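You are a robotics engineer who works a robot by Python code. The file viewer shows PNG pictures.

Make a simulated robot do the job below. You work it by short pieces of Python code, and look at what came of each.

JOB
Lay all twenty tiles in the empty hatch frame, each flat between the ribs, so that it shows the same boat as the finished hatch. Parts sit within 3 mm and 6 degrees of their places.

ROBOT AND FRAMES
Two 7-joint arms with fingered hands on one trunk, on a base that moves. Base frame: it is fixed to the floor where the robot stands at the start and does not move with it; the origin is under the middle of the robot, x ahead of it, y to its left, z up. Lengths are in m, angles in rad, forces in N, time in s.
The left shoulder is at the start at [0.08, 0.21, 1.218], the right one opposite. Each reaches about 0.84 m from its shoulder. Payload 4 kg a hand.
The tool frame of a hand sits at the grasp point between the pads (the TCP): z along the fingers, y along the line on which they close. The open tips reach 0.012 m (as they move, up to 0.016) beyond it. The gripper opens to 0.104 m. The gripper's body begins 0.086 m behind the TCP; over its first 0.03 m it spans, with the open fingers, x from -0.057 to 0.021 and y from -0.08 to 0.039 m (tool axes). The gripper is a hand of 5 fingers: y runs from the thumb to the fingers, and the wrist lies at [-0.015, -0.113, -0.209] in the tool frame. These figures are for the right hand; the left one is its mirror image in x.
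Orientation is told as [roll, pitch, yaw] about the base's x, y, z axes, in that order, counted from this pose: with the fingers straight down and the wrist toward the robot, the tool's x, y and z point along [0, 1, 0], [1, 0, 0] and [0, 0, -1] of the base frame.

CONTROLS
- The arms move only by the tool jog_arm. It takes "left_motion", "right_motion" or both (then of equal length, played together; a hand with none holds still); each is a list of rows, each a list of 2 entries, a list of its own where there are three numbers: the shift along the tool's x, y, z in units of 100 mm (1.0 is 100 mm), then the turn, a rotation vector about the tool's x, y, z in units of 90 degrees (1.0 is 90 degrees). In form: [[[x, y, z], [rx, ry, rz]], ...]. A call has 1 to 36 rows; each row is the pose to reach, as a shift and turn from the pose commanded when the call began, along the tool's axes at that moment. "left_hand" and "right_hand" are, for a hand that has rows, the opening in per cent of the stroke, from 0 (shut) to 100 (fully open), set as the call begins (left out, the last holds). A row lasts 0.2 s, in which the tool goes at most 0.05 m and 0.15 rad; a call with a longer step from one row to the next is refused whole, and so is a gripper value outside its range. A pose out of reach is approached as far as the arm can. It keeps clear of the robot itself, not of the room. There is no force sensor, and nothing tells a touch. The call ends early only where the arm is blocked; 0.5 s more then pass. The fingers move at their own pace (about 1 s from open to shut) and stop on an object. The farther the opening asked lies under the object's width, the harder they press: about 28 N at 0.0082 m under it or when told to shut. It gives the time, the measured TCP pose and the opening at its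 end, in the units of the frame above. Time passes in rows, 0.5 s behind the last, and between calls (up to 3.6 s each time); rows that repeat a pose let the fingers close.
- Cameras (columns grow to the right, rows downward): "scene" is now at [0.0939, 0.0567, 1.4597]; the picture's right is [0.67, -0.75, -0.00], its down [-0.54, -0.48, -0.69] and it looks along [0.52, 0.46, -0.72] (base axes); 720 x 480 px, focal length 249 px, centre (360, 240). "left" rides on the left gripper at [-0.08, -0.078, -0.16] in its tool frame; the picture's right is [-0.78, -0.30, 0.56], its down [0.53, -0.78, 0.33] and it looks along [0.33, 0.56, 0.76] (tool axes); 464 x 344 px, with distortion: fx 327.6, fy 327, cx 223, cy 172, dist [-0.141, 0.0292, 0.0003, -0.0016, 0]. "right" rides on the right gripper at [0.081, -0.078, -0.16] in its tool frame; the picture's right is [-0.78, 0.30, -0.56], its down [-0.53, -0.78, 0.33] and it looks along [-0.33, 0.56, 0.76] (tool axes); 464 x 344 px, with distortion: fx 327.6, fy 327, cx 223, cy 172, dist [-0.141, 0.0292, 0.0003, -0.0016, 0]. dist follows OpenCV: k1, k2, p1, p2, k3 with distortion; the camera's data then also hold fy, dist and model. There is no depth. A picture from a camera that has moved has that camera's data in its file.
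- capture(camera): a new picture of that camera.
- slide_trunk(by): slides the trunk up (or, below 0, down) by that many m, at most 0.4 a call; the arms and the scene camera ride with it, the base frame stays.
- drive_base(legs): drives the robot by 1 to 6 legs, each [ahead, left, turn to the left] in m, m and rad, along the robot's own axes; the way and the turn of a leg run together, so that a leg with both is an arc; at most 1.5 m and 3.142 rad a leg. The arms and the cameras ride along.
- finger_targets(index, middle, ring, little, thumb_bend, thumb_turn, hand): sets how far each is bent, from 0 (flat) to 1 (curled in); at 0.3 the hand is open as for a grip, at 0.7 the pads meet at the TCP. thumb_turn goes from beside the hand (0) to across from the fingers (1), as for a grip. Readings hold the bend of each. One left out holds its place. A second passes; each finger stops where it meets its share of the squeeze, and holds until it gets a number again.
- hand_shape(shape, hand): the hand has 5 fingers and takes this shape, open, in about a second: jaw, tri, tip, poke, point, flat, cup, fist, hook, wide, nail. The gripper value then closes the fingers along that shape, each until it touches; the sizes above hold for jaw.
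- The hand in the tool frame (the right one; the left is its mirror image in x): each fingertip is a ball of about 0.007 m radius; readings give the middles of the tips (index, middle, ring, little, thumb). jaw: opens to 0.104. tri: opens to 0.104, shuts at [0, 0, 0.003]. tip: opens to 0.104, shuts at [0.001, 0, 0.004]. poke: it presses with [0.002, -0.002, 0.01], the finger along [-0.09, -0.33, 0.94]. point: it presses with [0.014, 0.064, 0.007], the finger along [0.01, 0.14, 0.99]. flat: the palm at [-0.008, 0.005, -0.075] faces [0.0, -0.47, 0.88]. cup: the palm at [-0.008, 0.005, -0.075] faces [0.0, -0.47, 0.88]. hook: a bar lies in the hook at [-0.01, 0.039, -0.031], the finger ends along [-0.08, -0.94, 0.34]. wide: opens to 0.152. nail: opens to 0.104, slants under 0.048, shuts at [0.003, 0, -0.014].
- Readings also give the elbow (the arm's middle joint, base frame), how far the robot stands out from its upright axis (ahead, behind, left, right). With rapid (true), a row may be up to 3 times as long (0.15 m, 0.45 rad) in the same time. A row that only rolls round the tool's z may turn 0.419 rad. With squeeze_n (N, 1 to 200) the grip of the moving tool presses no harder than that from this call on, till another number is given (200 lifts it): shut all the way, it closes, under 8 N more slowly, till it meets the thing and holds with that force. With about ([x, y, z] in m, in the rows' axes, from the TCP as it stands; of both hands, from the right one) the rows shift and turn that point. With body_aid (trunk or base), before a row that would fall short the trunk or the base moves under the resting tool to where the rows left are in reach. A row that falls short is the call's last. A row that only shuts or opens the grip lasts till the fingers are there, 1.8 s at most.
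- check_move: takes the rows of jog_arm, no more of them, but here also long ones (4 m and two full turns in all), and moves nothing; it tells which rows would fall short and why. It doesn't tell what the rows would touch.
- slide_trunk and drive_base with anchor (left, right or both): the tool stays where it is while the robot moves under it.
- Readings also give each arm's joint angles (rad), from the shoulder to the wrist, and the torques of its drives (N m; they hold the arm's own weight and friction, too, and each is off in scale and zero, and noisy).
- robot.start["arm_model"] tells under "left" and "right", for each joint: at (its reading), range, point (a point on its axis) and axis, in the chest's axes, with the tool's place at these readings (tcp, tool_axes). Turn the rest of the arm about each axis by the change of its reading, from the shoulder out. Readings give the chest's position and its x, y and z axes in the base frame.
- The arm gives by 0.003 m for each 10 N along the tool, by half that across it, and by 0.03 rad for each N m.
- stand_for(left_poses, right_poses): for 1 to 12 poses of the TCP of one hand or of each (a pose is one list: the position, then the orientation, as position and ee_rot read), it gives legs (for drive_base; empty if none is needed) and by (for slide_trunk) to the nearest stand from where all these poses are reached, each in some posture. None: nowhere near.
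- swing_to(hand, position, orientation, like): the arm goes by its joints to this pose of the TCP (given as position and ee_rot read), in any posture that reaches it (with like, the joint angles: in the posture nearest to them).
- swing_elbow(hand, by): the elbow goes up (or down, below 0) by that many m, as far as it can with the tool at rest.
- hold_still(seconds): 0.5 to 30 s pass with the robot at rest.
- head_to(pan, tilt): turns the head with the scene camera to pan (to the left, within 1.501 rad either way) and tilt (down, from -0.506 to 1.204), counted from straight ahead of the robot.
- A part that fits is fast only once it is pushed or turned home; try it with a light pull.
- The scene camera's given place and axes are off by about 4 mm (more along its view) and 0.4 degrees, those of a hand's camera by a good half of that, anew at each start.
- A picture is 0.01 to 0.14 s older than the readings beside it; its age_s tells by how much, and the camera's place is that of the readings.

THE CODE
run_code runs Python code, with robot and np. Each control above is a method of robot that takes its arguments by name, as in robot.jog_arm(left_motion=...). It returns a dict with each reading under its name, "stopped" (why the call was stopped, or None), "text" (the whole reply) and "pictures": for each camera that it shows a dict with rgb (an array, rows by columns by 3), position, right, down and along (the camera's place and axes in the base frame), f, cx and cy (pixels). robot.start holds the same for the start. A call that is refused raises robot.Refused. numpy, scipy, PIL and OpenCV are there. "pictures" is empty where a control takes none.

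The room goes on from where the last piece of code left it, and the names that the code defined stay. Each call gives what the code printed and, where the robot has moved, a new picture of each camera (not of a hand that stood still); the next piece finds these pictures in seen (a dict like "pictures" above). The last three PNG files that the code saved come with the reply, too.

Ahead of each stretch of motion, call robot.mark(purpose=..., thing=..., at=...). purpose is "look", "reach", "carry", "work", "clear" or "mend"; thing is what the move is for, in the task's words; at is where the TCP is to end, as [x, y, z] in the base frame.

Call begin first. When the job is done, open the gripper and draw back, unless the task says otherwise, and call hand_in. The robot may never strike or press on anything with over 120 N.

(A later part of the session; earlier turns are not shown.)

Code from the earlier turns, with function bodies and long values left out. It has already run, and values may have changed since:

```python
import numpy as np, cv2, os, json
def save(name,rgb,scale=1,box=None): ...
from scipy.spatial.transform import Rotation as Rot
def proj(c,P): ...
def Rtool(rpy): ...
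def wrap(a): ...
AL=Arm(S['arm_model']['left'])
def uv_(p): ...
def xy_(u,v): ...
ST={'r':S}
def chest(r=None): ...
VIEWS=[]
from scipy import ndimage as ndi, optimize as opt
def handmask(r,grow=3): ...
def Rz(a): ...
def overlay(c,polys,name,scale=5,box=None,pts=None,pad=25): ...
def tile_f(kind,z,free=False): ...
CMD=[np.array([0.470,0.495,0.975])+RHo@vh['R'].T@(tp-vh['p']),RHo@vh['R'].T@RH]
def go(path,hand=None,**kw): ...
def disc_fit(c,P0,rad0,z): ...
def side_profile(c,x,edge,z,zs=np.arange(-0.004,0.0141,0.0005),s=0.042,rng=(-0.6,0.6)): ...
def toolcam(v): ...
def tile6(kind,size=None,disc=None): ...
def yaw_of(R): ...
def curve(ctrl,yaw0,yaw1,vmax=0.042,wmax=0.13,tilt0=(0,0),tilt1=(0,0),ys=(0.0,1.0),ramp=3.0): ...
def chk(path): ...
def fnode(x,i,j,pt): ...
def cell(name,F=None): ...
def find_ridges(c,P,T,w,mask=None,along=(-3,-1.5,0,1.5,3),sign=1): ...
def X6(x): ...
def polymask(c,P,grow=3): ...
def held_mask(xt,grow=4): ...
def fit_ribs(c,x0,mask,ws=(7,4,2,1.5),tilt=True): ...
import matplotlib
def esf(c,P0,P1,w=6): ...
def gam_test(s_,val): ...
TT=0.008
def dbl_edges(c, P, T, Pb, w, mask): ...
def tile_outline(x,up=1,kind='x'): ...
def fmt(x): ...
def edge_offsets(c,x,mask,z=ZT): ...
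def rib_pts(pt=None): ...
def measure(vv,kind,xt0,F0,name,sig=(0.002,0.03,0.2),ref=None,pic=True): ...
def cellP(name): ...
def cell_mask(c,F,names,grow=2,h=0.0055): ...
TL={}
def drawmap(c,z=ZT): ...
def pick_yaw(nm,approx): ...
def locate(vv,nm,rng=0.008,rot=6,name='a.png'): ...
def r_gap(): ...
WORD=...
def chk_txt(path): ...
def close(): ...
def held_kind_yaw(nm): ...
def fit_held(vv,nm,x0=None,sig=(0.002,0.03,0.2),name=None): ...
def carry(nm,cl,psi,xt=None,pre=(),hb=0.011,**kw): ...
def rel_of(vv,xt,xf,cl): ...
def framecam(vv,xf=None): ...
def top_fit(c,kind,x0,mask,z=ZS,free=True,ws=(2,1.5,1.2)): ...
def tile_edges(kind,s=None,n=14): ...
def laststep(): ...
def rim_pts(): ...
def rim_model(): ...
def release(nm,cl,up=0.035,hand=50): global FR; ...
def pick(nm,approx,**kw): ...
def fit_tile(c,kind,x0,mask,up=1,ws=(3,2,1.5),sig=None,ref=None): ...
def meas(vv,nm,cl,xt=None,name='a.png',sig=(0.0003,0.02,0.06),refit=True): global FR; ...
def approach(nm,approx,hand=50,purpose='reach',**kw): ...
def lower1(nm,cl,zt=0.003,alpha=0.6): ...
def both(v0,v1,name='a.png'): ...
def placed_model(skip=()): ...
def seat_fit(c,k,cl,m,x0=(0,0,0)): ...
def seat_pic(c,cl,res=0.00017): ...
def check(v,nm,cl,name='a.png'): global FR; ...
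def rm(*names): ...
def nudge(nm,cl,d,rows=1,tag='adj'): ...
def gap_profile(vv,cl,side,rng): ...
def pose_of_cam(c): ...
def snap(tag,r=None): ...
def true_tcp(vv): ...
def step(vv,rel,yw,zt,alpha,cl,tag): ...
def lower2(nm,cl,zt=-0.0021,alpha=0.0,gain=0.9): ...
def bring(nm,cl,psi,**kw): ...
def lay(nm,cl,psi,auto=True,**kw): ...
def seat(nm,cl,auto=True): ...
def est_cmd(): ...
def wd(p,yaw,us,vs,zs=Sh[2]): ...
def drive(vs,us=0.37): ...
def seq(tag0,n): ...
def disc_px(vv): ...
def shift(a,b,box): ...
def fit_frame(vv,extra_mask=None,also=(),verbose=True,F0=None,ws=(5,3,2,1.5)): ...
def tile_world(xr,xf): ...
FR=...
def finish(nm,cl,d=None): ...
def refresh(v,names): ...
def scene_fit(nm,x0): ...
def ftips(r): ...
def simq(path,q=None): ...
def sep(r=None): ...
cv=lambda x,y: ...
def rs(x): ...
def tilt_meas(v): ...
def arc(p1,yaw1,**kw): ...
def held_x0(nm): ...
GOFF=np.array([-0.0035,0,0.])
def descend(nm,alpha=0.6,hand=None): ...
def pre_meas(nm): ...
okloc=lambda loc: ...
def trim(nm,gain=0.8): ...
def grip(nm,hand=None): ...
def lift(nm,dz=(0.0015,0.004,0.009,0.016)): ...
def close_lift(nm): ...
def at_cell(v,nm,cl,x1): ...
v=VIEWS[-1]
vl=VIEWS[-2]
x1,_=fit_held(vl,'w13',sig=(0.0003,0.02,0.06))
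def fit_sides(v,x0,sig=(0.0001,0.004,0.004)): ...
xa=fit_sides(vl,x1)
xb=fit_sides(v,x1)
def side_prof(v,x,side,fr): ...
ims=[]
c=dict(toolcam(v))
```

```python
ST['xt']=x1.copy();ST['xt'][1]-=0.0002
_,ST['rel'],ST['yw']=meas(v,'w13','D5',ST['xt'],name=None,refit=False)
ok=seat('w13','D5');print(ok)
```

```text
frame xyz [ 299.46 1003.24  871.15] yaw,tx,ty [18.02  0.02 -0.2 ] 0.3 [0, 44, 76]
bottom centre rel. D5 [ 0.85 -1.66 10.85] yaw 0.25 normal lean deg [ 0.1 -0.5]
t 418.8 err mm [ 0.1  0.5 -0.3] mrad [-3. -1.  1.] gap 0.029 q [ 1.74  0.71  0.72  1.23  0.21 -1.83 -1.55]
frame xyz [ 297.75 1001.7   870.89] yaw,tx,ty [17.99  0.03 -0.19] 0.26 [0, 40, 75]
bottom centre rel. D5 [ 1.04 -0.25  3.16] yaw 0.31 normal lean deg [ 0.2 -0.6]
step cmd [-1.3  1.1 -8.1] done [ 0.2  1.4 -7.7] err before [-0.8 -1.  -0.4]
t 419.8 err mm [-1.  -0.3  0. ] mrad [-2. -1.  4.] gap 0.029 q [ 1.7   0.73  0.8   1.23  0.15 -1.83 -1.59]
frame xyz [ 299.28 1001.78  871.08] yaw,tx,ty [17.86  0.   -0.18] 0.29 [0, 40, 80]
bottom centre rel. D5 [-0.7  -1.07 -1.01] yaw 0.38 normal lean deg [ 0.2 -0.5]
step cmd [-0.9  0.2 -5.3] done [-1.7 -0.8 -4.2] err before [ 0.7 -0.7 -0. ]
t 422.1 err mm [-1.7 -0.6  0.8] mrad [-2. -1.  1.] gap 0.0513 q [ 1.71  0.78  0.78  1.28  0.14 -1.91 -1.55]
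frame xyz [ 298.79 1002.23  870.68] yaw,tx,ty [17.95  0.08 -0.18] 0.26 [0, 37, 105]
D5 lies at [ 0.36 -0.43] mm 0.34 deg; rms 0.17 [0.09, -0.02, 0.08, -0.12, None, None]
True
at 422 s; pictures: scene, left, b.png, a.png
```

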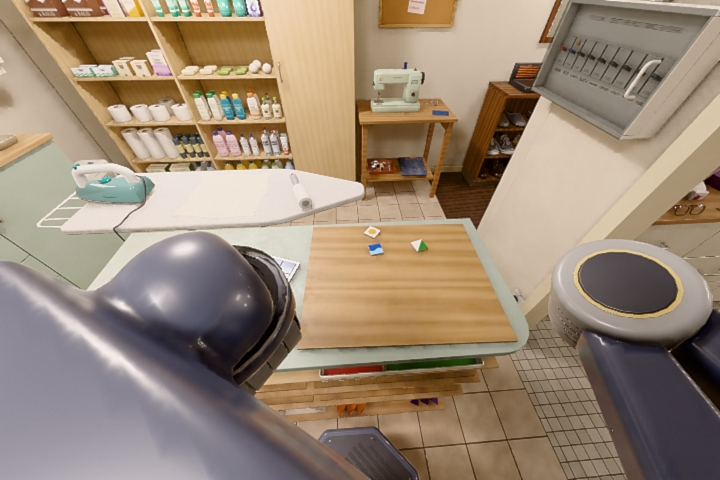

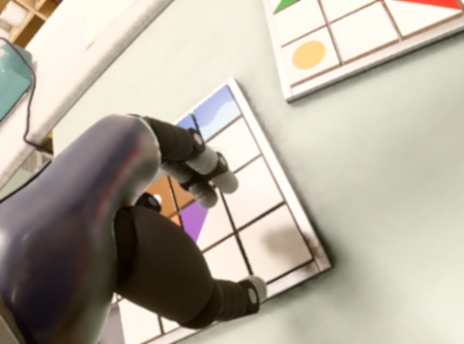

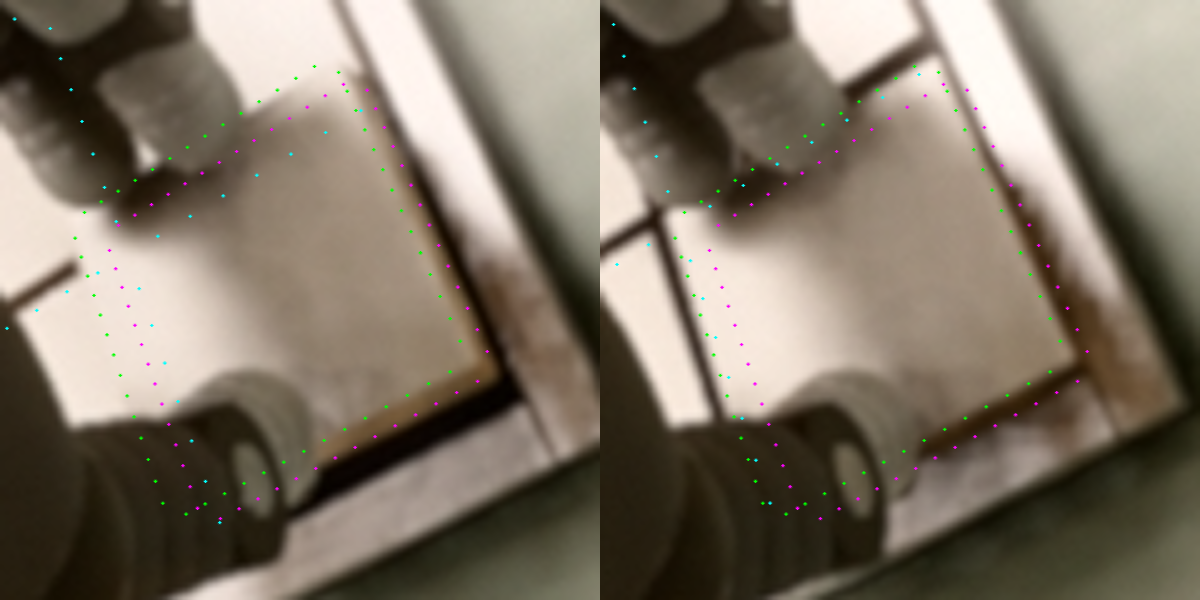

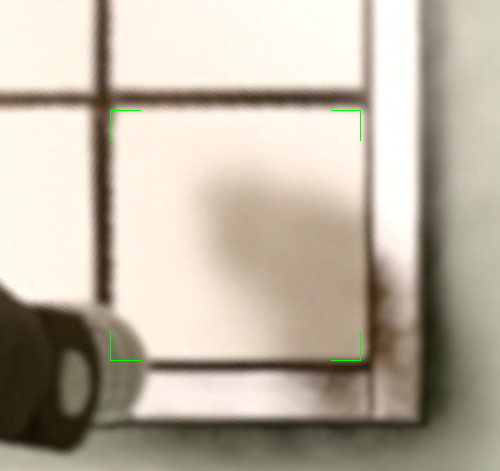

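```python
PL=[('g6','B1',19),('sun','D1',-37),('v8','A3',11)]
poses=[]
for nm,cl,ap in PL:
    y=pick_yaw(nm,ap);poses.append([*map(float,TL[nm]['x'][:2]),0.887,0,0,float(y)]);poses.append([*map(float,cell(cl)[:2]),0.888,0,0,float(FR[2])])
print(np.round(poses,3))
for sub in (poses,poses[:2],poses[2:]):
    try:
        s=robot.stand_for(left_poses=sub);print({k:x for k,x in s.items() if k not in('pictures','text')} if s else s)
    except Exception as e: print('ERR',e)
def simq2(path,q,cp,cR,qlim=True):
    q=np.array(q,float);out=[q.copy()];errs=[]
    for p,R in path:
        pt=cR.T@(p-cp);Rt=cR.T@R
        for it in range(14):
            p0,R0_,_=AL.fk(q);e=np.r_[pt-p0,0.3*Rot.from_matrix(Rt@R0_.T).as_rotvec()];J=np.zeros((6,7))
            for j in range(7):
                dq=q.copy();dq[j]+=1e-5;p1,R1,_=AL.fk(dq);J[:,j]=np.r_[p1-p0,0.3*Rot.from_matrix(R1@R0_.T).as_rotvec()]/1e-5
            dq=J.T@np.linalg.solve(J@J.T+1e-4*np.eye(6),e)
            act=((q>=AL.lim[:,1]-0.05)&(dq>0))|((q<=AL.lim[:,0]+0.05)&(dq<0))
            if act.any(): J[:,act]=0;dq=J.T@np.linalg.solve(J@J.T+1e-4*np.eye(6),e)
            q=q+0.5*dq
        out.append(q.copy());errs.append(np.linalg.norm(e))
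    return np.array(out),max(errs)
cp,cR=chest();sh=cp+cR@AL.S;print('shoulder',uv_(sh[:2]),sh[2])
for vs in (0.33,0.36,0.38,0.40,0.42,0.45,0.48):
    s2=np.r_[xy_(0.372,vs),sh[2]];row=[]
    for P in poses:
        R=Rtool(P[3:]);pw,Rw_,pts=AL.fk(AL.q0);wl=Rw_.T@(pts[5]-pw);W=np.array(P[:3])+R@wl;row.append(round(float(np.linalg.norm(W-s2)),3))
    print(vs,row)
print(AL.l1,AL.l2)
```

```text
[[ 0.776  0.281  0.887  0.     0.     0.713]
 [ 0.292  1.097  0.888  0.     0.     0.313]
 [ 0.787  0.452  0.887  0.     0.    -0.267]
 [ 0.205  1.068  0.888  0.     0.     0.313]
 [ 0.713  0.416  0.887  0.     0.     0.583]
 [ 0.364  1.024  0.888  0.     0.     0.313]]
{'stopped': None, 'legs': None, 'by': None}
{'stopped': None, 'legs': None, 'by': None}
{'stopped': None, 'legs': [[-0.075, 0.075, 0.0]], 'by': -0.1}
shoulder [[0.37414688 0.32746225]] 1.2570401099359922
0.33 [0.536, 0.652, 0.489, 0.637, 0.427, 0.581]
0.36 [0.558, 0.625, 0.498, 0.608, 0.443, 0.555]
0.38 [0.573, 0.607, 0.504, 0.589, 0.455, 0.538]
0.4 [0.588, 0.588, 0.512, 0.57, 0.467, 0.521]
0.42 [0.604, 0.57, 0.52, 0.552, 0.479, 0.504]
0.45 [0.627, 0.544, 0.533, 0.524, 0.499, 0.48]
0.48 [0.652, 0.517, 0.547, 0.496, 0.52, 0.456]
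0.30070666770126664 0.300691536295919
at 422 s; pictures: scene
```

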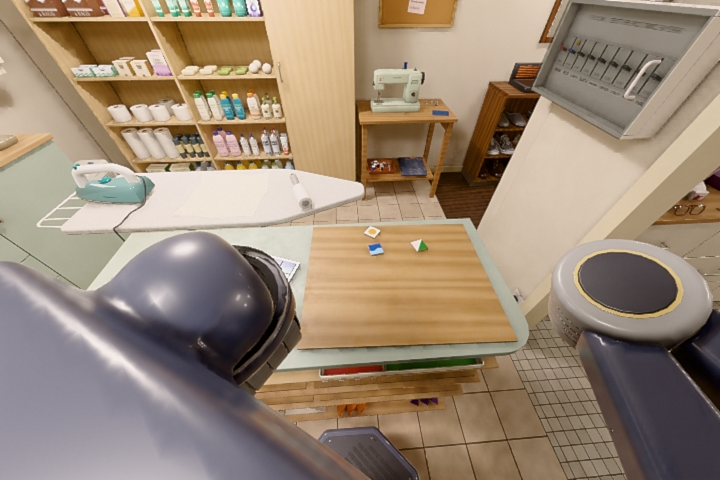

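```python
_lift=lift
def lift(nm,dz=None): return _lift(nm,dz or ((0.0015,0.004,0.009,0.017,0.024) if nm=='g6' else (0.0015,0.004,0.009,0.016)))
ok=pick('g6',19);print(ok,TL['g6'].get('k'),ST['r']['left_elbow'])
```

```text
t 427.2 err mm [ 0.1 -0.4  0.7] mrad [-1.  1.  1.] gap 0.0516 q [-0.13  0.85  0.18  0.91 -0.71 -1.44  1.09]
g6 at [0.7768 0.2782] shift mm [ 1.  -2.7] deg -0.2 rms 0.19 81 [0.08, 0.13, 0.09, 0.06, -0.25, None, 'size', np.float64(42.57)]
t 428.1 err mm [0.6 2.2 1.3] mrad [-1.  1.  7.] gap 0.0516 q [-0.13  0.83  0.18  0.87 -0.72 -1.4   1.13]
tile in tool [-4.9 -0.9  9.9] (cam z 10.0 ) dyaw -0.1 0.22
t 429.2 err mm [-0.6  0.9  1.9] mrad [ 1. -1.  7.] gap 0.0293 q [-0.13  0.83  0.18  0.87 -0.72 -1.4   1.13]
[[-8.4, 18.7, 3.2], [8.1, 22.9, 3.8], [0.0, -21.1, 2.2]] [0.63, 0.58, 0.98, 0.99, 0.58, 1.0] z 0.888 0.0419
t 430.7 err mm [-0.6 -1.9  0.7] mrad [-1.  1.  7.] gap 0.0255 q [-0.14  0.85  0.18  0.92 -0.71 -1.46  1.09]
gap 0.0293 -> 0.0255 [[-9.7, 18.7, 3.7], [8.4, 20.0, 3.0], [-0.4, -20.7, 3.3]] [0.61, 0.61, 0.96, 0.97, 0.6, 1.0]
held xyz [-7.93 -6.38 11.3 ] yaw,tx,ty [ 1.33  0.09 -1.37] 0.28 47 [0.29, -0.01, 0.67, 0.17, None, None, 'size', np.float64(42.64)]
True 2 [0.407, 0.3307, 1.0433]
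at 431 s; pictures: scene, left, a.png
```

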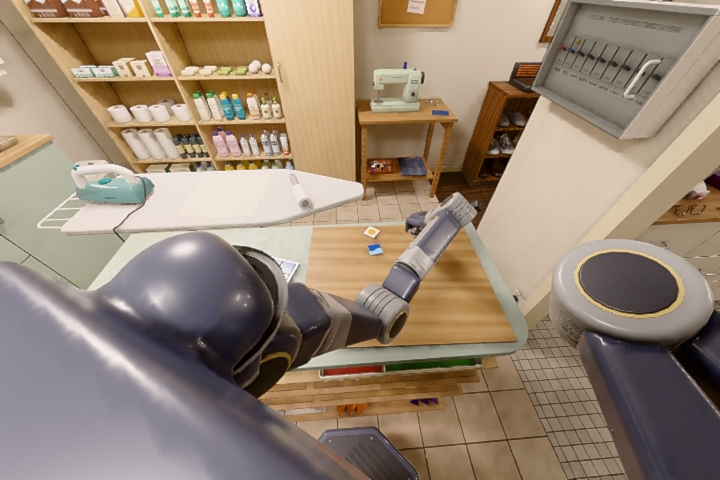

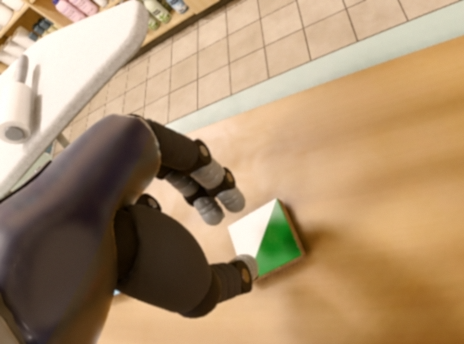

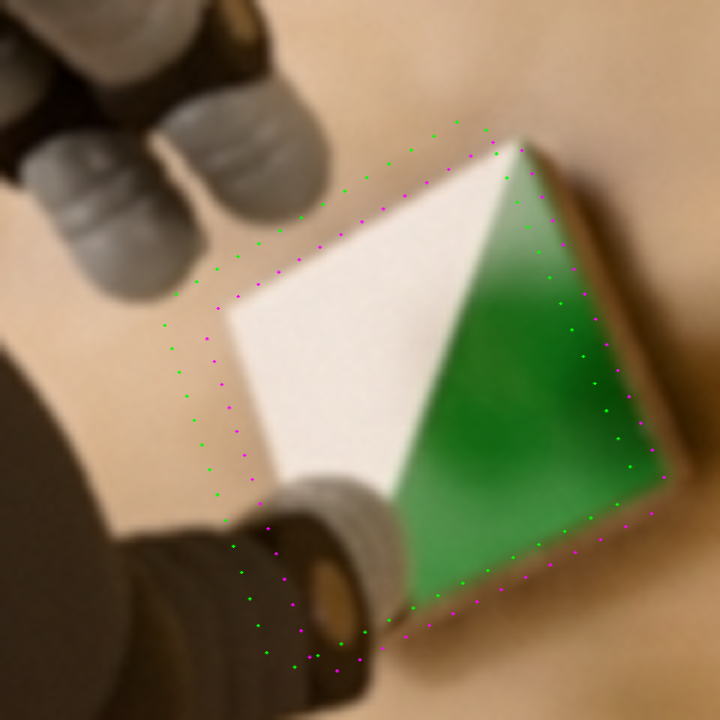

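```python
v=VIEWS[-1];TL['g6']['x']=TL['g6']['seen'].copy()
x,inf=locate(v,'g6',name=None);TL['g6']['seen']=x;TL['g6']['x']=x.copy()
ZG=0.0091;okloc=lambda loc: abs(loc[0]-GOFF[0])<0.003 and abs(loc[1])<0.003 and 0.0086<loc[2]<0.00965
def lift(nm,dz=None):
    dz=dz or (0.0015,0.004,0.009,0.016)
    p0,R_=CMD[0].copy(),CMD[1].copy();g0=r_gap()
    robot.mark(purpose='carry',thing=WORD[TL[nm]['kind']],at=(p0+[0,0,0.016]).tolist())
    r=go([(p0+[0,0,d],R_) for d in dz]);print('gap',g0,'->',r_gap(),ftips(r),r['left_bend'])
    v=snap('lift_'+nm)
    if r_gap()<0.0262: print('tile lost?');return False
    ST['xt'],it=fit_held(v,nm,sig=(0.0003,0.02,0.06),name='a.png');return True
if inf['rms']<0.5:
    robot.mark(purpose='mend',thing=WORD['green'],at=[float(x[0]),float(x[1]),0.8866])
    ok=grip('g6',hand=50);print(ok)
```

```text
g6 at [0.7763 0.2779] shift mm [-0.5 -0.3] deg -1.2 rms 0.26 75 [-0.03, 0.27, 0.11, -0.02, -0.34, None, 'size', np.float64(42.58)]
t 432.1 err mm [-0.1  1.  -0.3] mrad [ 0.  1. -0.] gap 0.0513 q [-0.13  0.82  0.18  0.89 -0.7  -1.39  1.1 ]
tile in tool [-3.9  0.7  8.7] (cam z 9.7 ) dyaw 0.5 0.22
t 433.2 err mm [-1.6 -0.1  0.9] mrad [ 1. -0. -0.] gap 0.0299 q [-0.13  0.82  0.18  0.89 -0.7  -1.39  1.1 ]
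[[-8.0, 19.8, 4.3], [9.6, 23.3, 4.2], [0.0, -22.3, 3.0]] [0.6, 0.58, 0.98, 0.99, 0.59, 1.0] z 0.8865 0.04385
odd gap
False
at 433 s; pictures: scene, left
```

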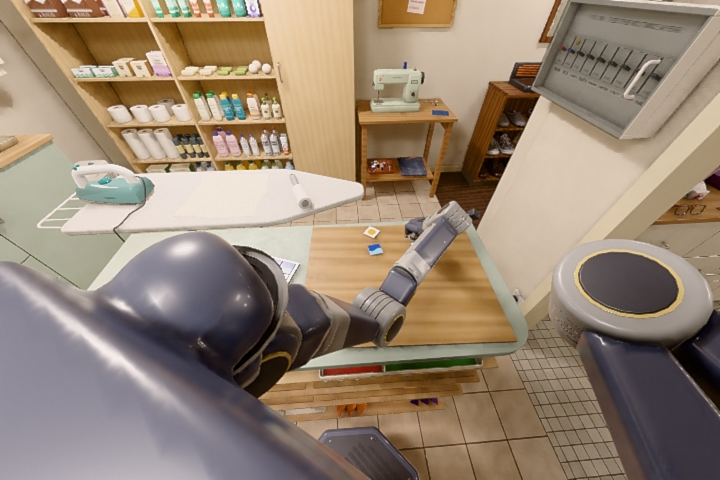

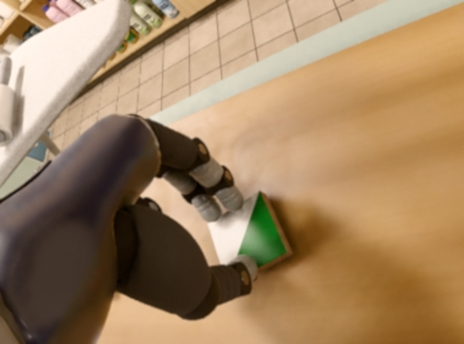

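```python
ok=lift('g6',(0.001,0.0025,0.005,0.010,0.016,0.022));print(ok,sep(),TL['g6']['k'])
```

```text
t 434.8 err mm [ 0.1  0.4 -0.5] mrad [ 0.  1. -0.] gap 0.0293 q [-0.13  0.84  0.18  0.92 -0.7  -1.44  1.06]
gap 0.0299 -> 0.0293 [[-8.0, 19.8, 4.3], [9.6, 23.3, 4.2], [1.1, -20.4, 3.0]] [0.6, 0.58, 1.0, 1.0, 0.59, 1.0]
held xyz [-3.   -1.75 11.25] yaw,tx,ty [ 0.42  0.11 -0.21] 0.25 60 [0.03, -0.04, -0.07, 0.13, -0.04, None, 'size', np.float64(42.61)]
True 0.04195 2
at 435 s; pictures: scene, left, a.png
```

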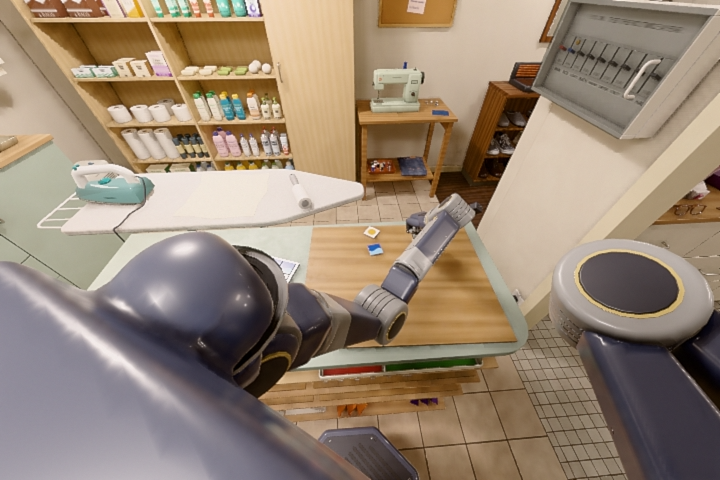

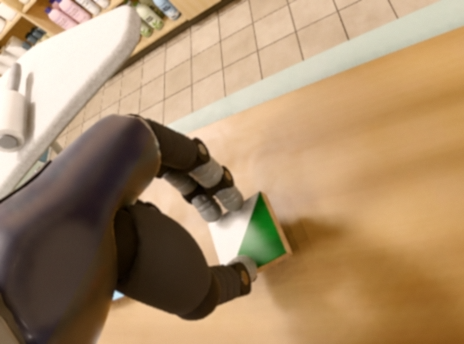

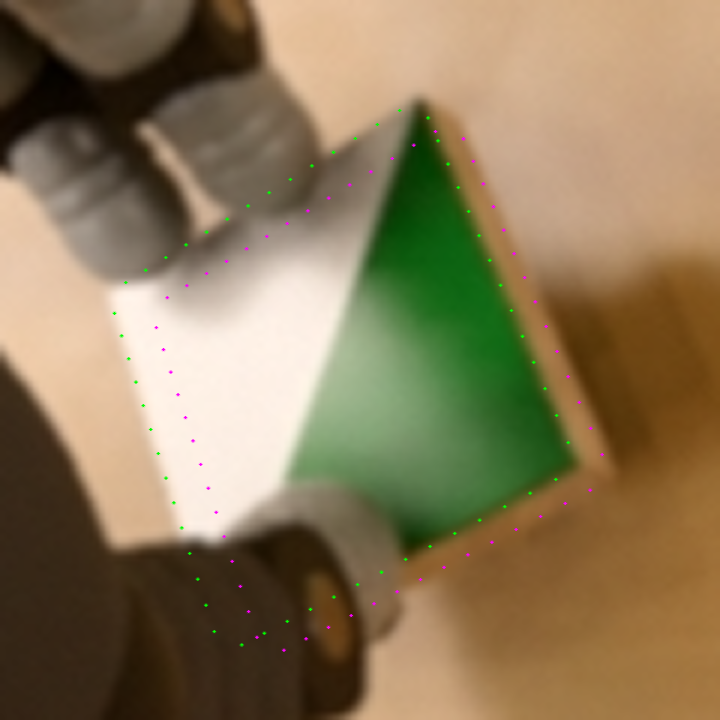

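```python
robot.mark(purpose='carry',thing=WORD['green'],at=(cell('B1')+[0,0,0.017]).tolist())
r=drive(0.47,us=0.372);print(ftips(r),CMD[0],r['stopped'])
ST['yaw']=yaw_of(CMD[1])
v=snap('drove_g6');x,it=fit_held(v,'g6',ST['xt'],sig=(0.0003,0.02,0.06),name='a.png')
```

```text
t 436.8 leg [-0.103  0.1    0.   ] shoulder [0.377 0.469] heading -0.412 cmd err [ 0.3  0.4 -0.7] gap 0.0293
[[-8.0, 19.8, 4.3], [9.6, 23.3, 4.2], [1.1, -20.4, 3.0]] [0.7234592  0.41292612 0.90851371] None
held xyz [-2.99 -1.76 11.23] yaw,tx,ty [ 0.36  0.28 -0.12] 0.21 59 [0.01, 0.02, -0.07, -0.06, -0.03, None, 'size', np.float64(42.6)]
at 437 s; pictures: scene, right, left, a.png
```

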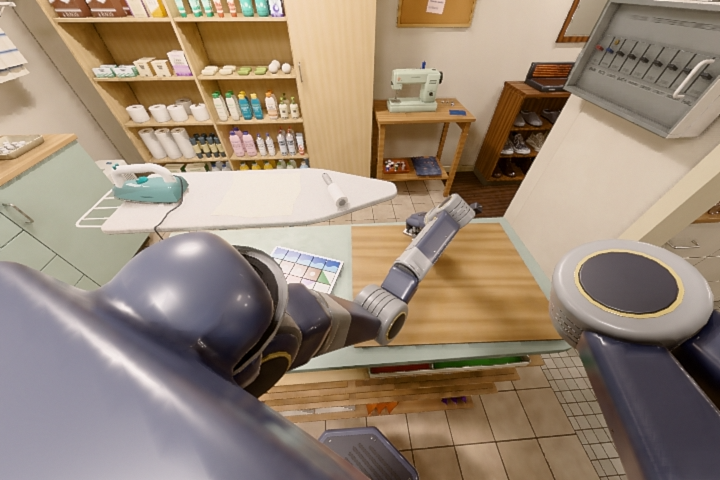

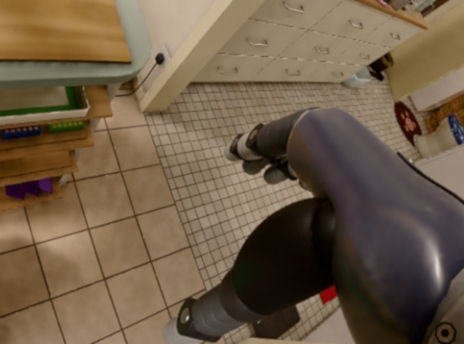

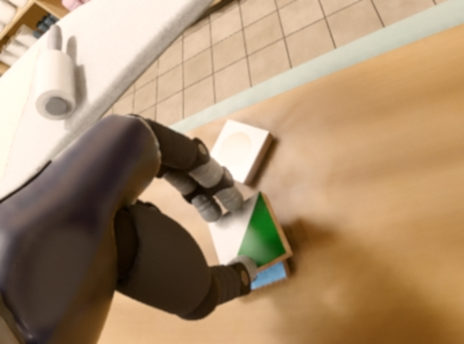

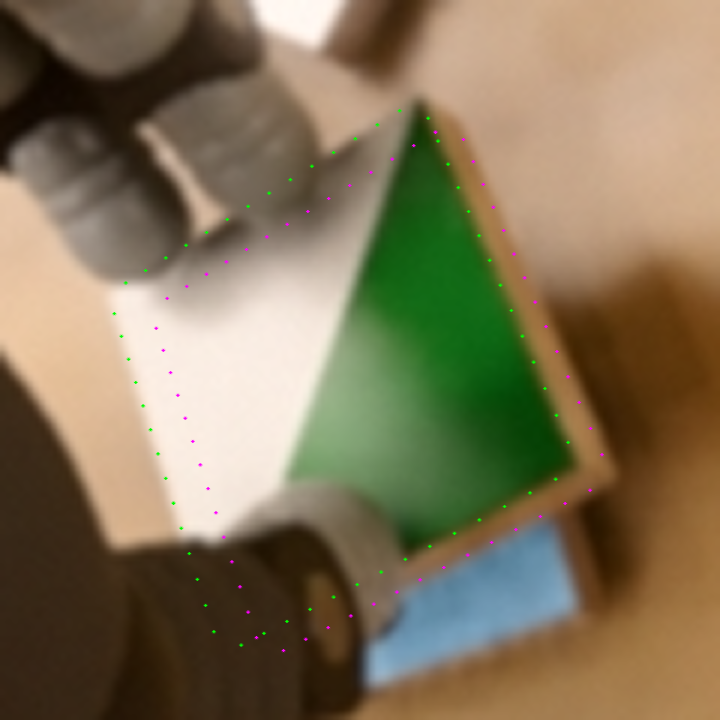

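```python
ok=lay('g6','B1',0,h0=0.018,h1=0.04,ramp=5.0,vmax=0.037);print(ok)
```

```text
t 443.1 err mm [ 0.3  0.4 -0.6] mrad [ 4. -1. -3.] gap 0.0292 q [ 1.68  0.91  0.69  0.91  0.12 -1.6  -1.44]
held xyz [-3.06 -1.7  11.23] yaw,tx,ty [ 0.44  0.55 -0.06] 0.27 58 [0.12, 0.12, -0.16, -0.17, 0.05, None, 'size', np.float64(42.48)]
frame xyz [ 298.81 1003.35  870.44] yaw,tx,ty [18.06  0.1  -0.12] 0.31 [0, 39, 273]
bottom centre rel. B1 [-0.4  -0.69 10.29] yaw 0.0 normal lean deg [ 0.5 -0.1]
t 444.2 err mm [-1.   0.4  0.1] mrad [ 4. -1. -3.] gap 0.0292 q [ 1.69  0.91  0.69  0.89  0.12 -1.58 -1.44]
frame xyz [ 300.64 1003.42  871.03] yaw,tx,ty [17.99  0.1  -0.22] 0.33 [0, 38, 258]
bottom centre rel. B1 [-0.55  0.29  3.8 ] yaw -0.02 normal lean deg [ 0.5 -0.1]
step cmd [ 0.4  0.9 -7.7] done [-0.1  1.  -6.5] err before [ 0.1  0.3 -0.7]
t 445.0 err mm [-1.7  0.4 -1.7] mrad [ 4. -1. -3.] gap 0.0292 q [ 1.69  0.9   0.69  0.88  0.12 -1.56 -1.45]
frame xyz [ 298.83 1003.4   870.35] yaw,tx,ty [17.94  0.04 -0.2 ] 0.34 [0, 29, 252]
bottom centre rel. B1 [ 0.19 -0.24 -3.99] yaw -0.01 normal lean deg [ 0.5 -0. ]
step cmd [ 0.5 -0.3 -5.9] done [ 0.7 -0.5 -7.8] err before [0.1 0.3 0.5]
t 447.0 err mm [-1.1  0.1 -0.4] mrad [ 4. -1. -3.] gap 0.0525 q [ 1.68  0.94  0.67  0.93  0.11 -1.64 -1.41]
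frame xyz [ 298.13 1002.95  870.71] yaw,tx,ty [18.01  0.04 -0.2 ] 0.31 [0, 51, 260]
B1 lies at [ 0.52 -0.56] mm 0.23 deg; rms 0.3 [-0.18, -0.16, 0.01, -0.55, -0.47, None]
True
at 447 s; pictures: scene, left, b.png, a.png
```

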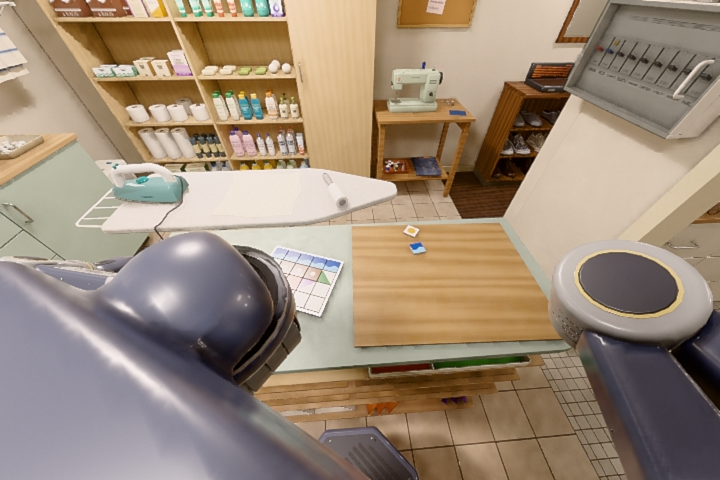

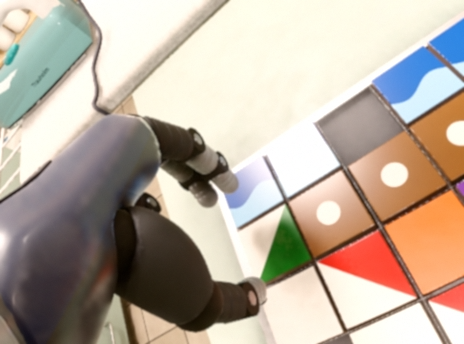

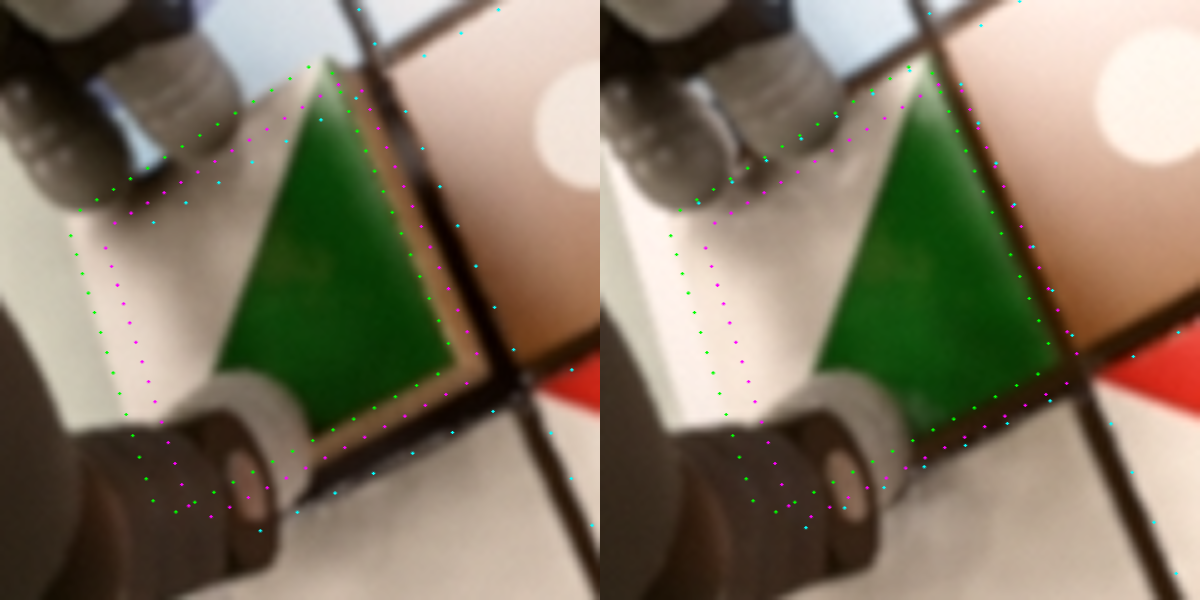

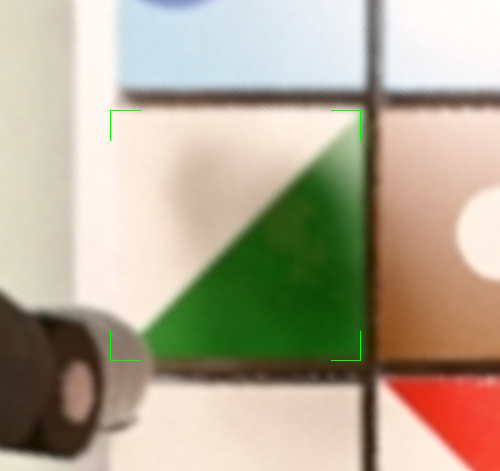

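```python
def close_lift(nm):
    p0,R_=CMD[0].copy(),CMD[1].copy()
    r=go([(p0,R_)],hand=24.5,squeeze_n=6);g0=r_gap();print(ftips(r),r['left_bend'],'z',r['left_position'][2],sep())
    if not(0.0405<sep()<0.0448 and 0.026<g0<0.0305 and r['left_bend'][0]<0.625): print('odd gap');return False
    return lift(nm,(0.001,0.0025,0.005,0.010,0.016))
ok=pick('sun',-37);print(ok,TL['sun'].get('k'),ST['r']['left_elbow'])
```

```text
t 452.1 err mm [1.5 2.4 0.7] mrad [-1.  0.  1.] gap 0.0525 q [ 0.15  0.88  0.27  0.86 -0.06 -1.09 -0.24]
sun at [0.7878 0.4503] shift mm [ 1.2 -1.9] deg 0.1 rms 0.21 72 [0.14, -0.09, -0.03, 0.04, None, None, 'size', np.float64(43.15)]
t 453.2 err mm [ 0.4  2.  -0.9] mrad [-1.  0.  5.] gap 0.0525 q [ 0.15  0.87  0.27  0.82 -0.06 -1.03 -0.23]
tile in tool [-3.8  0.3  7.9] (cam z 8.4 ) dyaw -0.1 0.18
t 453.9 err mm [ 0.8  1.  -0.4] mrad [-1.  0.  5.] gap 0.0525 q [ 0.15  0.87  0.27  0.81 -0.06 -1.03 -0.23]
tile in tool [-3.3 -0.3  9.2] (cam z 9.4 ) dyaw -0.0 0.18
t 455.0 err mm [0.3 1.3 0.5] mrad [-1. -2.  5.] gap 0.0311 q [ 0.15  0.87  0.27  0.81 -0.06 -1.03 -0.23]
[[-8.2, 20.5, 4.1], [8.8, 22.0, 3.8], [0.2, -21.6, 2.2]] [0.6, 0.58, 0.98, 0.99, 0.58, 1.0] z 0.8874 0.04285
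odd gap
False 0 [0.3836, 0.5147, 1.0487]
at 455 s; pictures: scene, left, a.png
```

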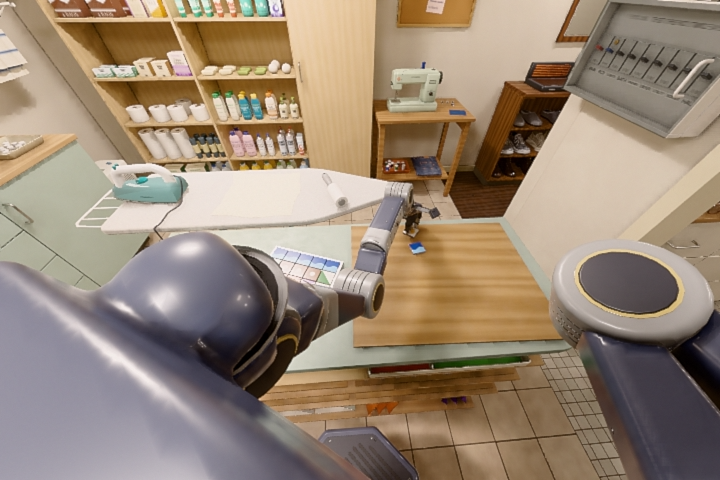

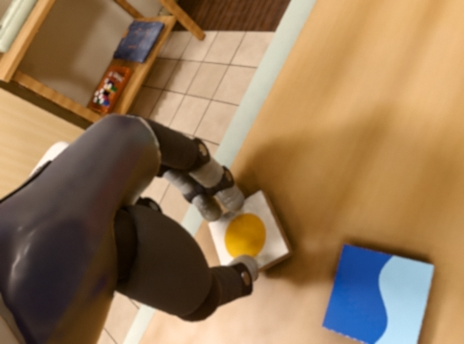

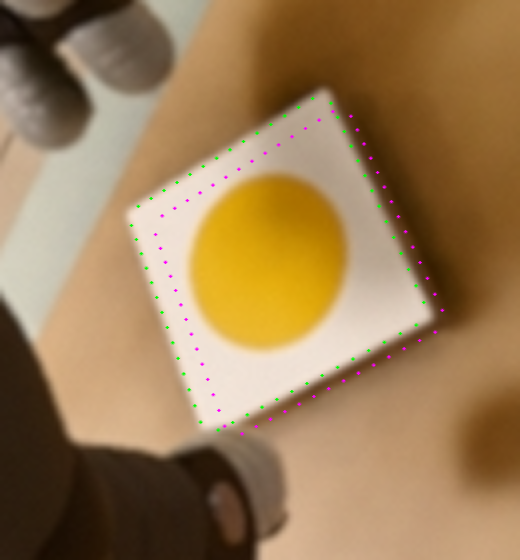

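```python
ok=lift('sun',(0.001,0.0025,0.005,0.010,0.016));print(ok,sep());refresh(VIEWS[-1],['v8'])
```

```text
t 456.4 err mm [-0.3  2.3  0.4] mrad [-1.  0.  5.] gap 0.0307 q [ 0.15  0.88  0.26  0.85 -0.06 -1.08 -0.23]
gap 0.0311 -> 0.0307 [[-8.2, 20.5, 4.1], [9.7, 23.0, 4.3], [0.2, -21.6, 2.2]] [0.6, 0.58, 1.0, 1.0, 0.57, 1.0]
held xyz [-3.92 -1.96 11.22] yaw,tx,ty [-0.14  0.57  1.01] 0.21 52 [-0.17, -0.04, 0.02, 0.09, None, None, 'size', np.float64(42.98)]
True 0.04335
v8 at [0.7128 0.4168] shift mm [0.1 0.5] deg -0.6 rms 0.28 48 [0.28, -0.23, 0.11, -0.13, None, None, 'size', np.float64(42.41)]
at 456 s; pictures: scene, left, a.png
```

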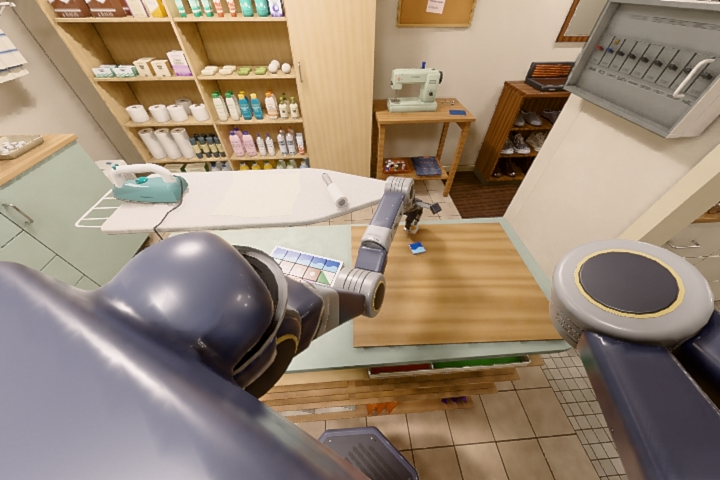

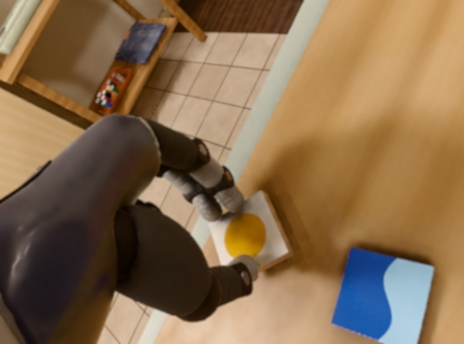

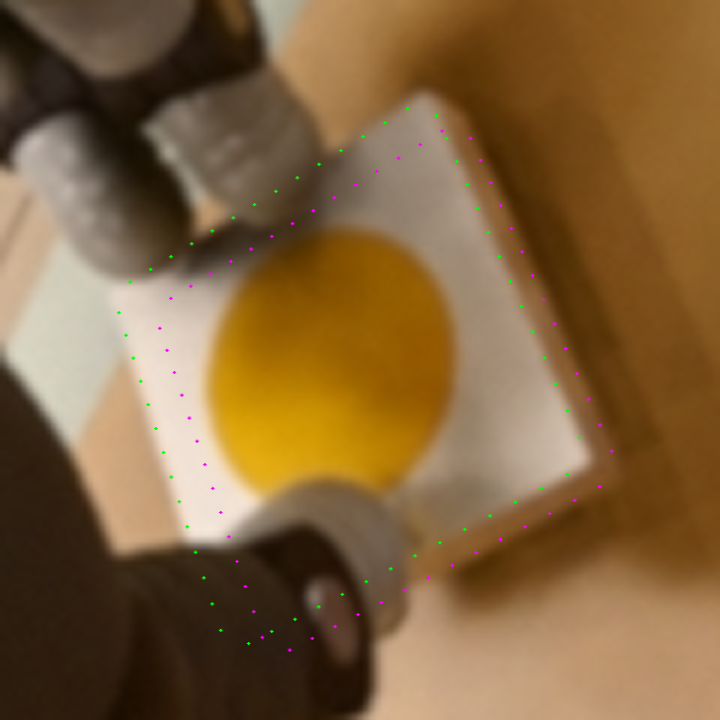

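```python
p0,R_=CMD[0].copy(),CMD[1].copy()
r=go([(p0+[0,0,0.001],R_)],hand=21,squeeze_n=7);print(ftips(r),r['left_bend'],sep())
v=snap('lift_sun');x,it=fit_held(v,'sun',ST['xt'],sig=(0.0003,0.02,0.06),name='a.png')
```

```text
t 456.9 err mm [ 0.1  2.  -0.7] mrad [-1.  0.  5.] gap 0.0291 q [ 0.15  0.88  0.26  0.85 -0.07 -1.08 -0.23]
[[-8.2, 20.5, 4.1], [9.7, 23.0, 4.3], [0.2, -21.6, 2.2]] [0.6, 0.58, 1.0, 1.0, 0.59, 1.0] 0.04335
held xyz [-3.65 -1.92 11.22] yaw,tx,ty [1.01 0.41 0.99] 0.2 51 [-0.13, -0.14, 0.03, 0.05, None, None, 'size', np.float64(42.95)]
at 457 s; pictures: scene, a.png
```

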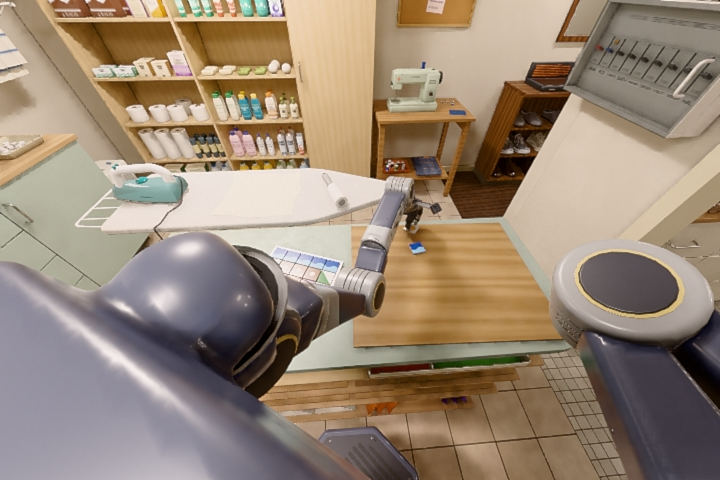

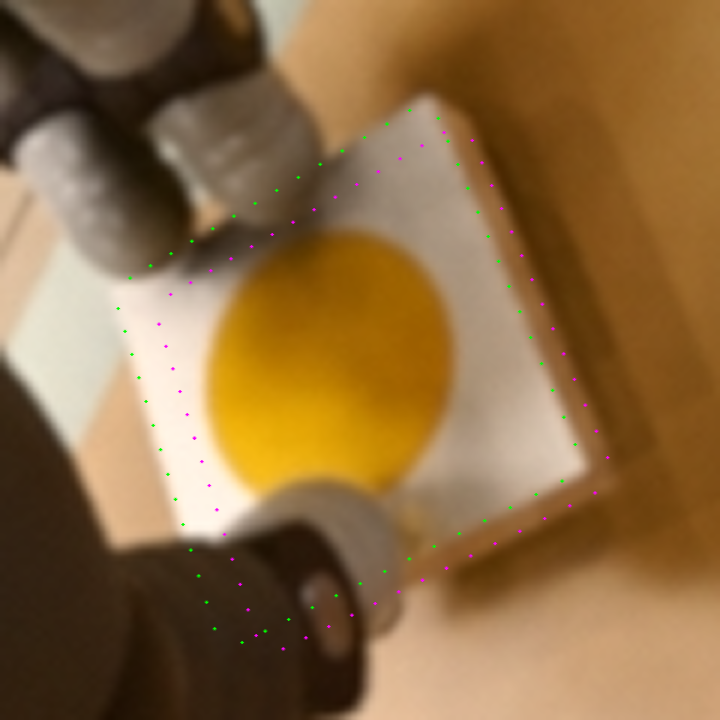

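```python
ST['xt']=x.copy()
ok=lay('sun','D1',0,h0=0.026,h1=0.04,ramp=5.0,vmax=0.037);print(ok)
```

```text
t 463.5 err mm [-0.3  1.2 -0.2] mrad [1. 1. 1.] gap 0.0287 q [ 1.78  0.88  0.81  1.02  0.05 -1.75 -1.61]
held xyz [-3.62 -2.03 11.24] yaw,tx,ty [0.96 0.38 0.96] 0.28 50 [-0.2, -0.11, 0.07, 0.21, None, None, 'size', np.float64(42.93)]
frame xyz [ 299.25 1002.96  871.37] yaw,tx,ty [17.95 -0.05 -0.3 ] 0.33 [0, 39, 401]
bottom centre rel. D1 [-0.8   1.86 11.08] yaw 0.23 normal lean deg [ 0.6 -1.1]
t 464.3 err mm [-0.4  0.5  0.3] mrad [-1.  3.  1.] gap 0.0287 q [ 1.77  0.87  0.82  1.02  0.06 -1.74 -1.61]
frame xyz [ 298.2  1003.34  871.11] yaw,tx,ty [ 1.804e+01  1.000e-02 -2.600e-01] 0.33 [0, 36, 385]
bottom centre rel. D1 [ 0.56 -0.6   3.1 ] yaw 0.21 normal lean deg [ 0.7 -1.1]
step cmd [ 1.  -0.9 -8.1] done [ 1.4 -2.4 -8. ] err before [ 0.3  1.6 -0.1]
t 464.9 err mm [0.2 1.5 0. ] mrad [-0.  1.  1.] gap 0.0287 q [ 1.78  0.86  0.82  1.01  0.06 -1.72 -1.62]
frame xyz [ 299.6  1003.    870.63] yaw,tx,ty [18.06 -0.05 -0.23] 0.34 [0, 38, 380]
bottom centre rel. D1 [-0.7   0.06 -1.6 ] yaw 0.24 normal lean deg [ 0.6 -1.1]
step cmd [-0.5  0.5 -5.2] done [-1.3  0.6 -4.7] err before [0.6 0.2 0.1]
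t 466.9 err mm [1.1 1.4 0.7] mrad [3. 2. 1.] gap 0.0519 q [ 1.77  0.91  0.8   1.06  0.05 -1.8  -1.58]
frame xyz [ 298.23 1001.82  871.36] yaw,tx,ty [17.93  0.07 -0.28] 0.31 [0, 45, 421]
D1 lies at [-0.3  -0.04] mm -0.12 deg; rms 0.13 [0.08, -0.6, 0.09, -0.01, None, None]
True
at 467 s; pictures: scene, left, b.png, a.png
```

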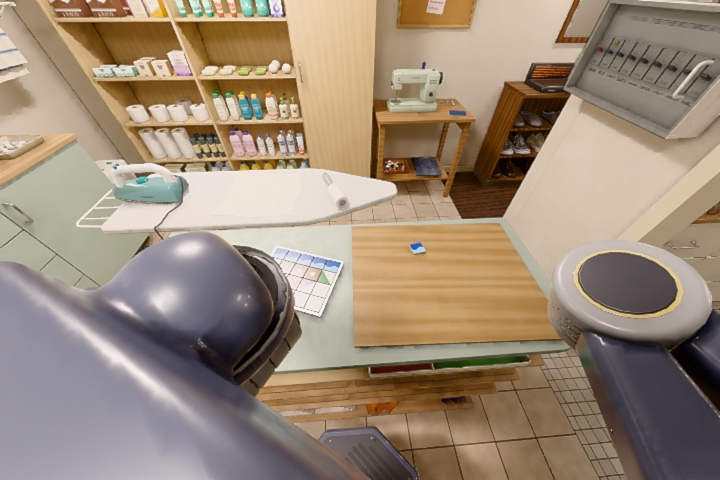

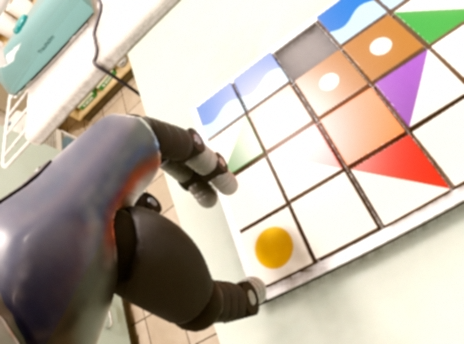

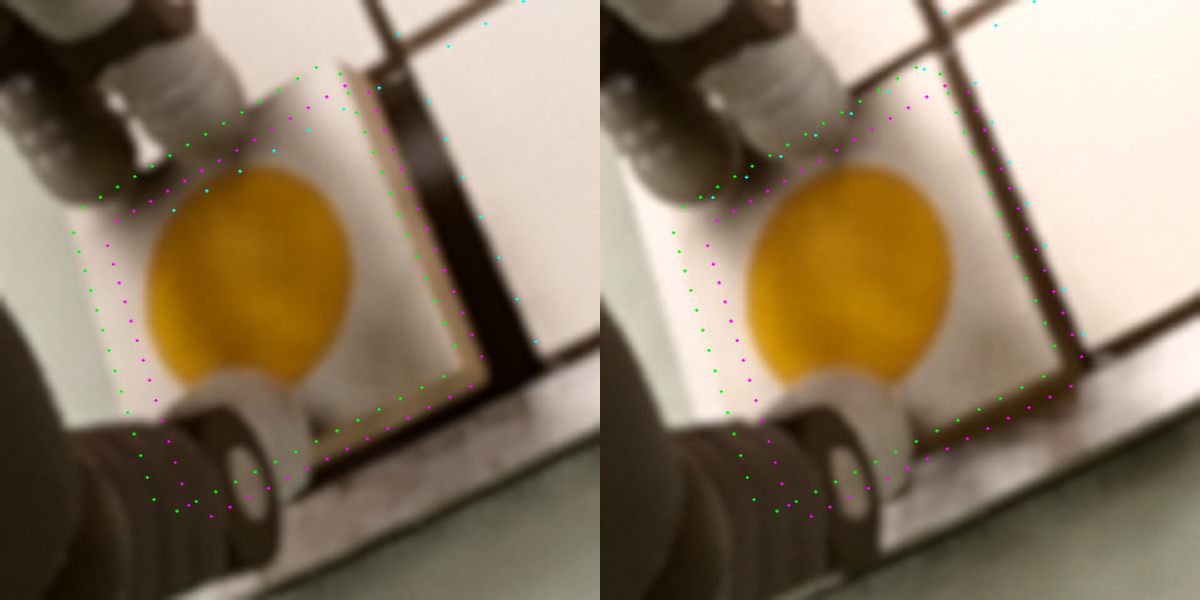

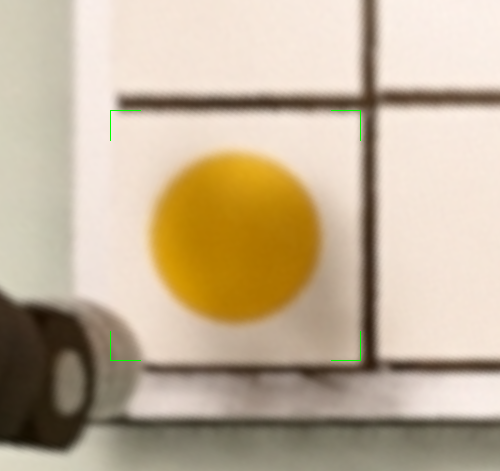

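```python
ZG=0.0093
def close_lift(nm):
    p0,R_=CMD[0].copy(),CMD[1].copy()
    r=go([(p0,R_)],hand=24.5,squeeze_n=6);g0=r_gap();print(ftips(r),r['left_bend'],'z',r['left_position'][2],sep())
    if not(0.0405<sep()<0.0448 and 0.026<g0<0.0315 and r['left_bend'][0]<0.625): print('odd gap');return False
    return lift(nm,(0.001,0.0025,0.005,0.010,0.016))
ok=pick('v8',11);print(ok,TL['v8'].get('k'),ST['r']['left_elbow'])
```

```text
t 472.4 err mm [-1.1 -2.7 -2.7] mrad [ 1. -1.  2.] gap 0.0519 q [-0.25  0.78  0.4   1.06 -0.78 -1.37  0.89]
v8 at [0.714  0.4164] shift mm [1.3 0.1] deg -0.1 rms 0.3 71 [-0.03, -0.12, 0.02, -0.08, None, None, 'size', np.float64(42.57)]
t 473.5 err mm [-3.   0.2 -1.1] mrad [-1. -2. -1.] gap 0.0519 q [-0.24  0.76  0.4   1.03 -0.77 -1.32  0.9 ]
tile in tool [-4.9  0.4  8.4] (cam z 8.1 ) dyaw 0.0 0.36
t 473.9 err mm [-1.  -1.4 -1.1] mrad [ 1. -1. -1.] gap 0.0519 q [-0.23  0.76  0.4   1.02 -0.77 -1.32  0.9 ]
tile in tool [-3.4 -1.   9.8] (cam z 10.1 ) dyaw 0.2 0.26
not centred
False 0 [0.3239, 0.4542, 1.0292]
at 474 s; pictures: scene, left, a.png
```

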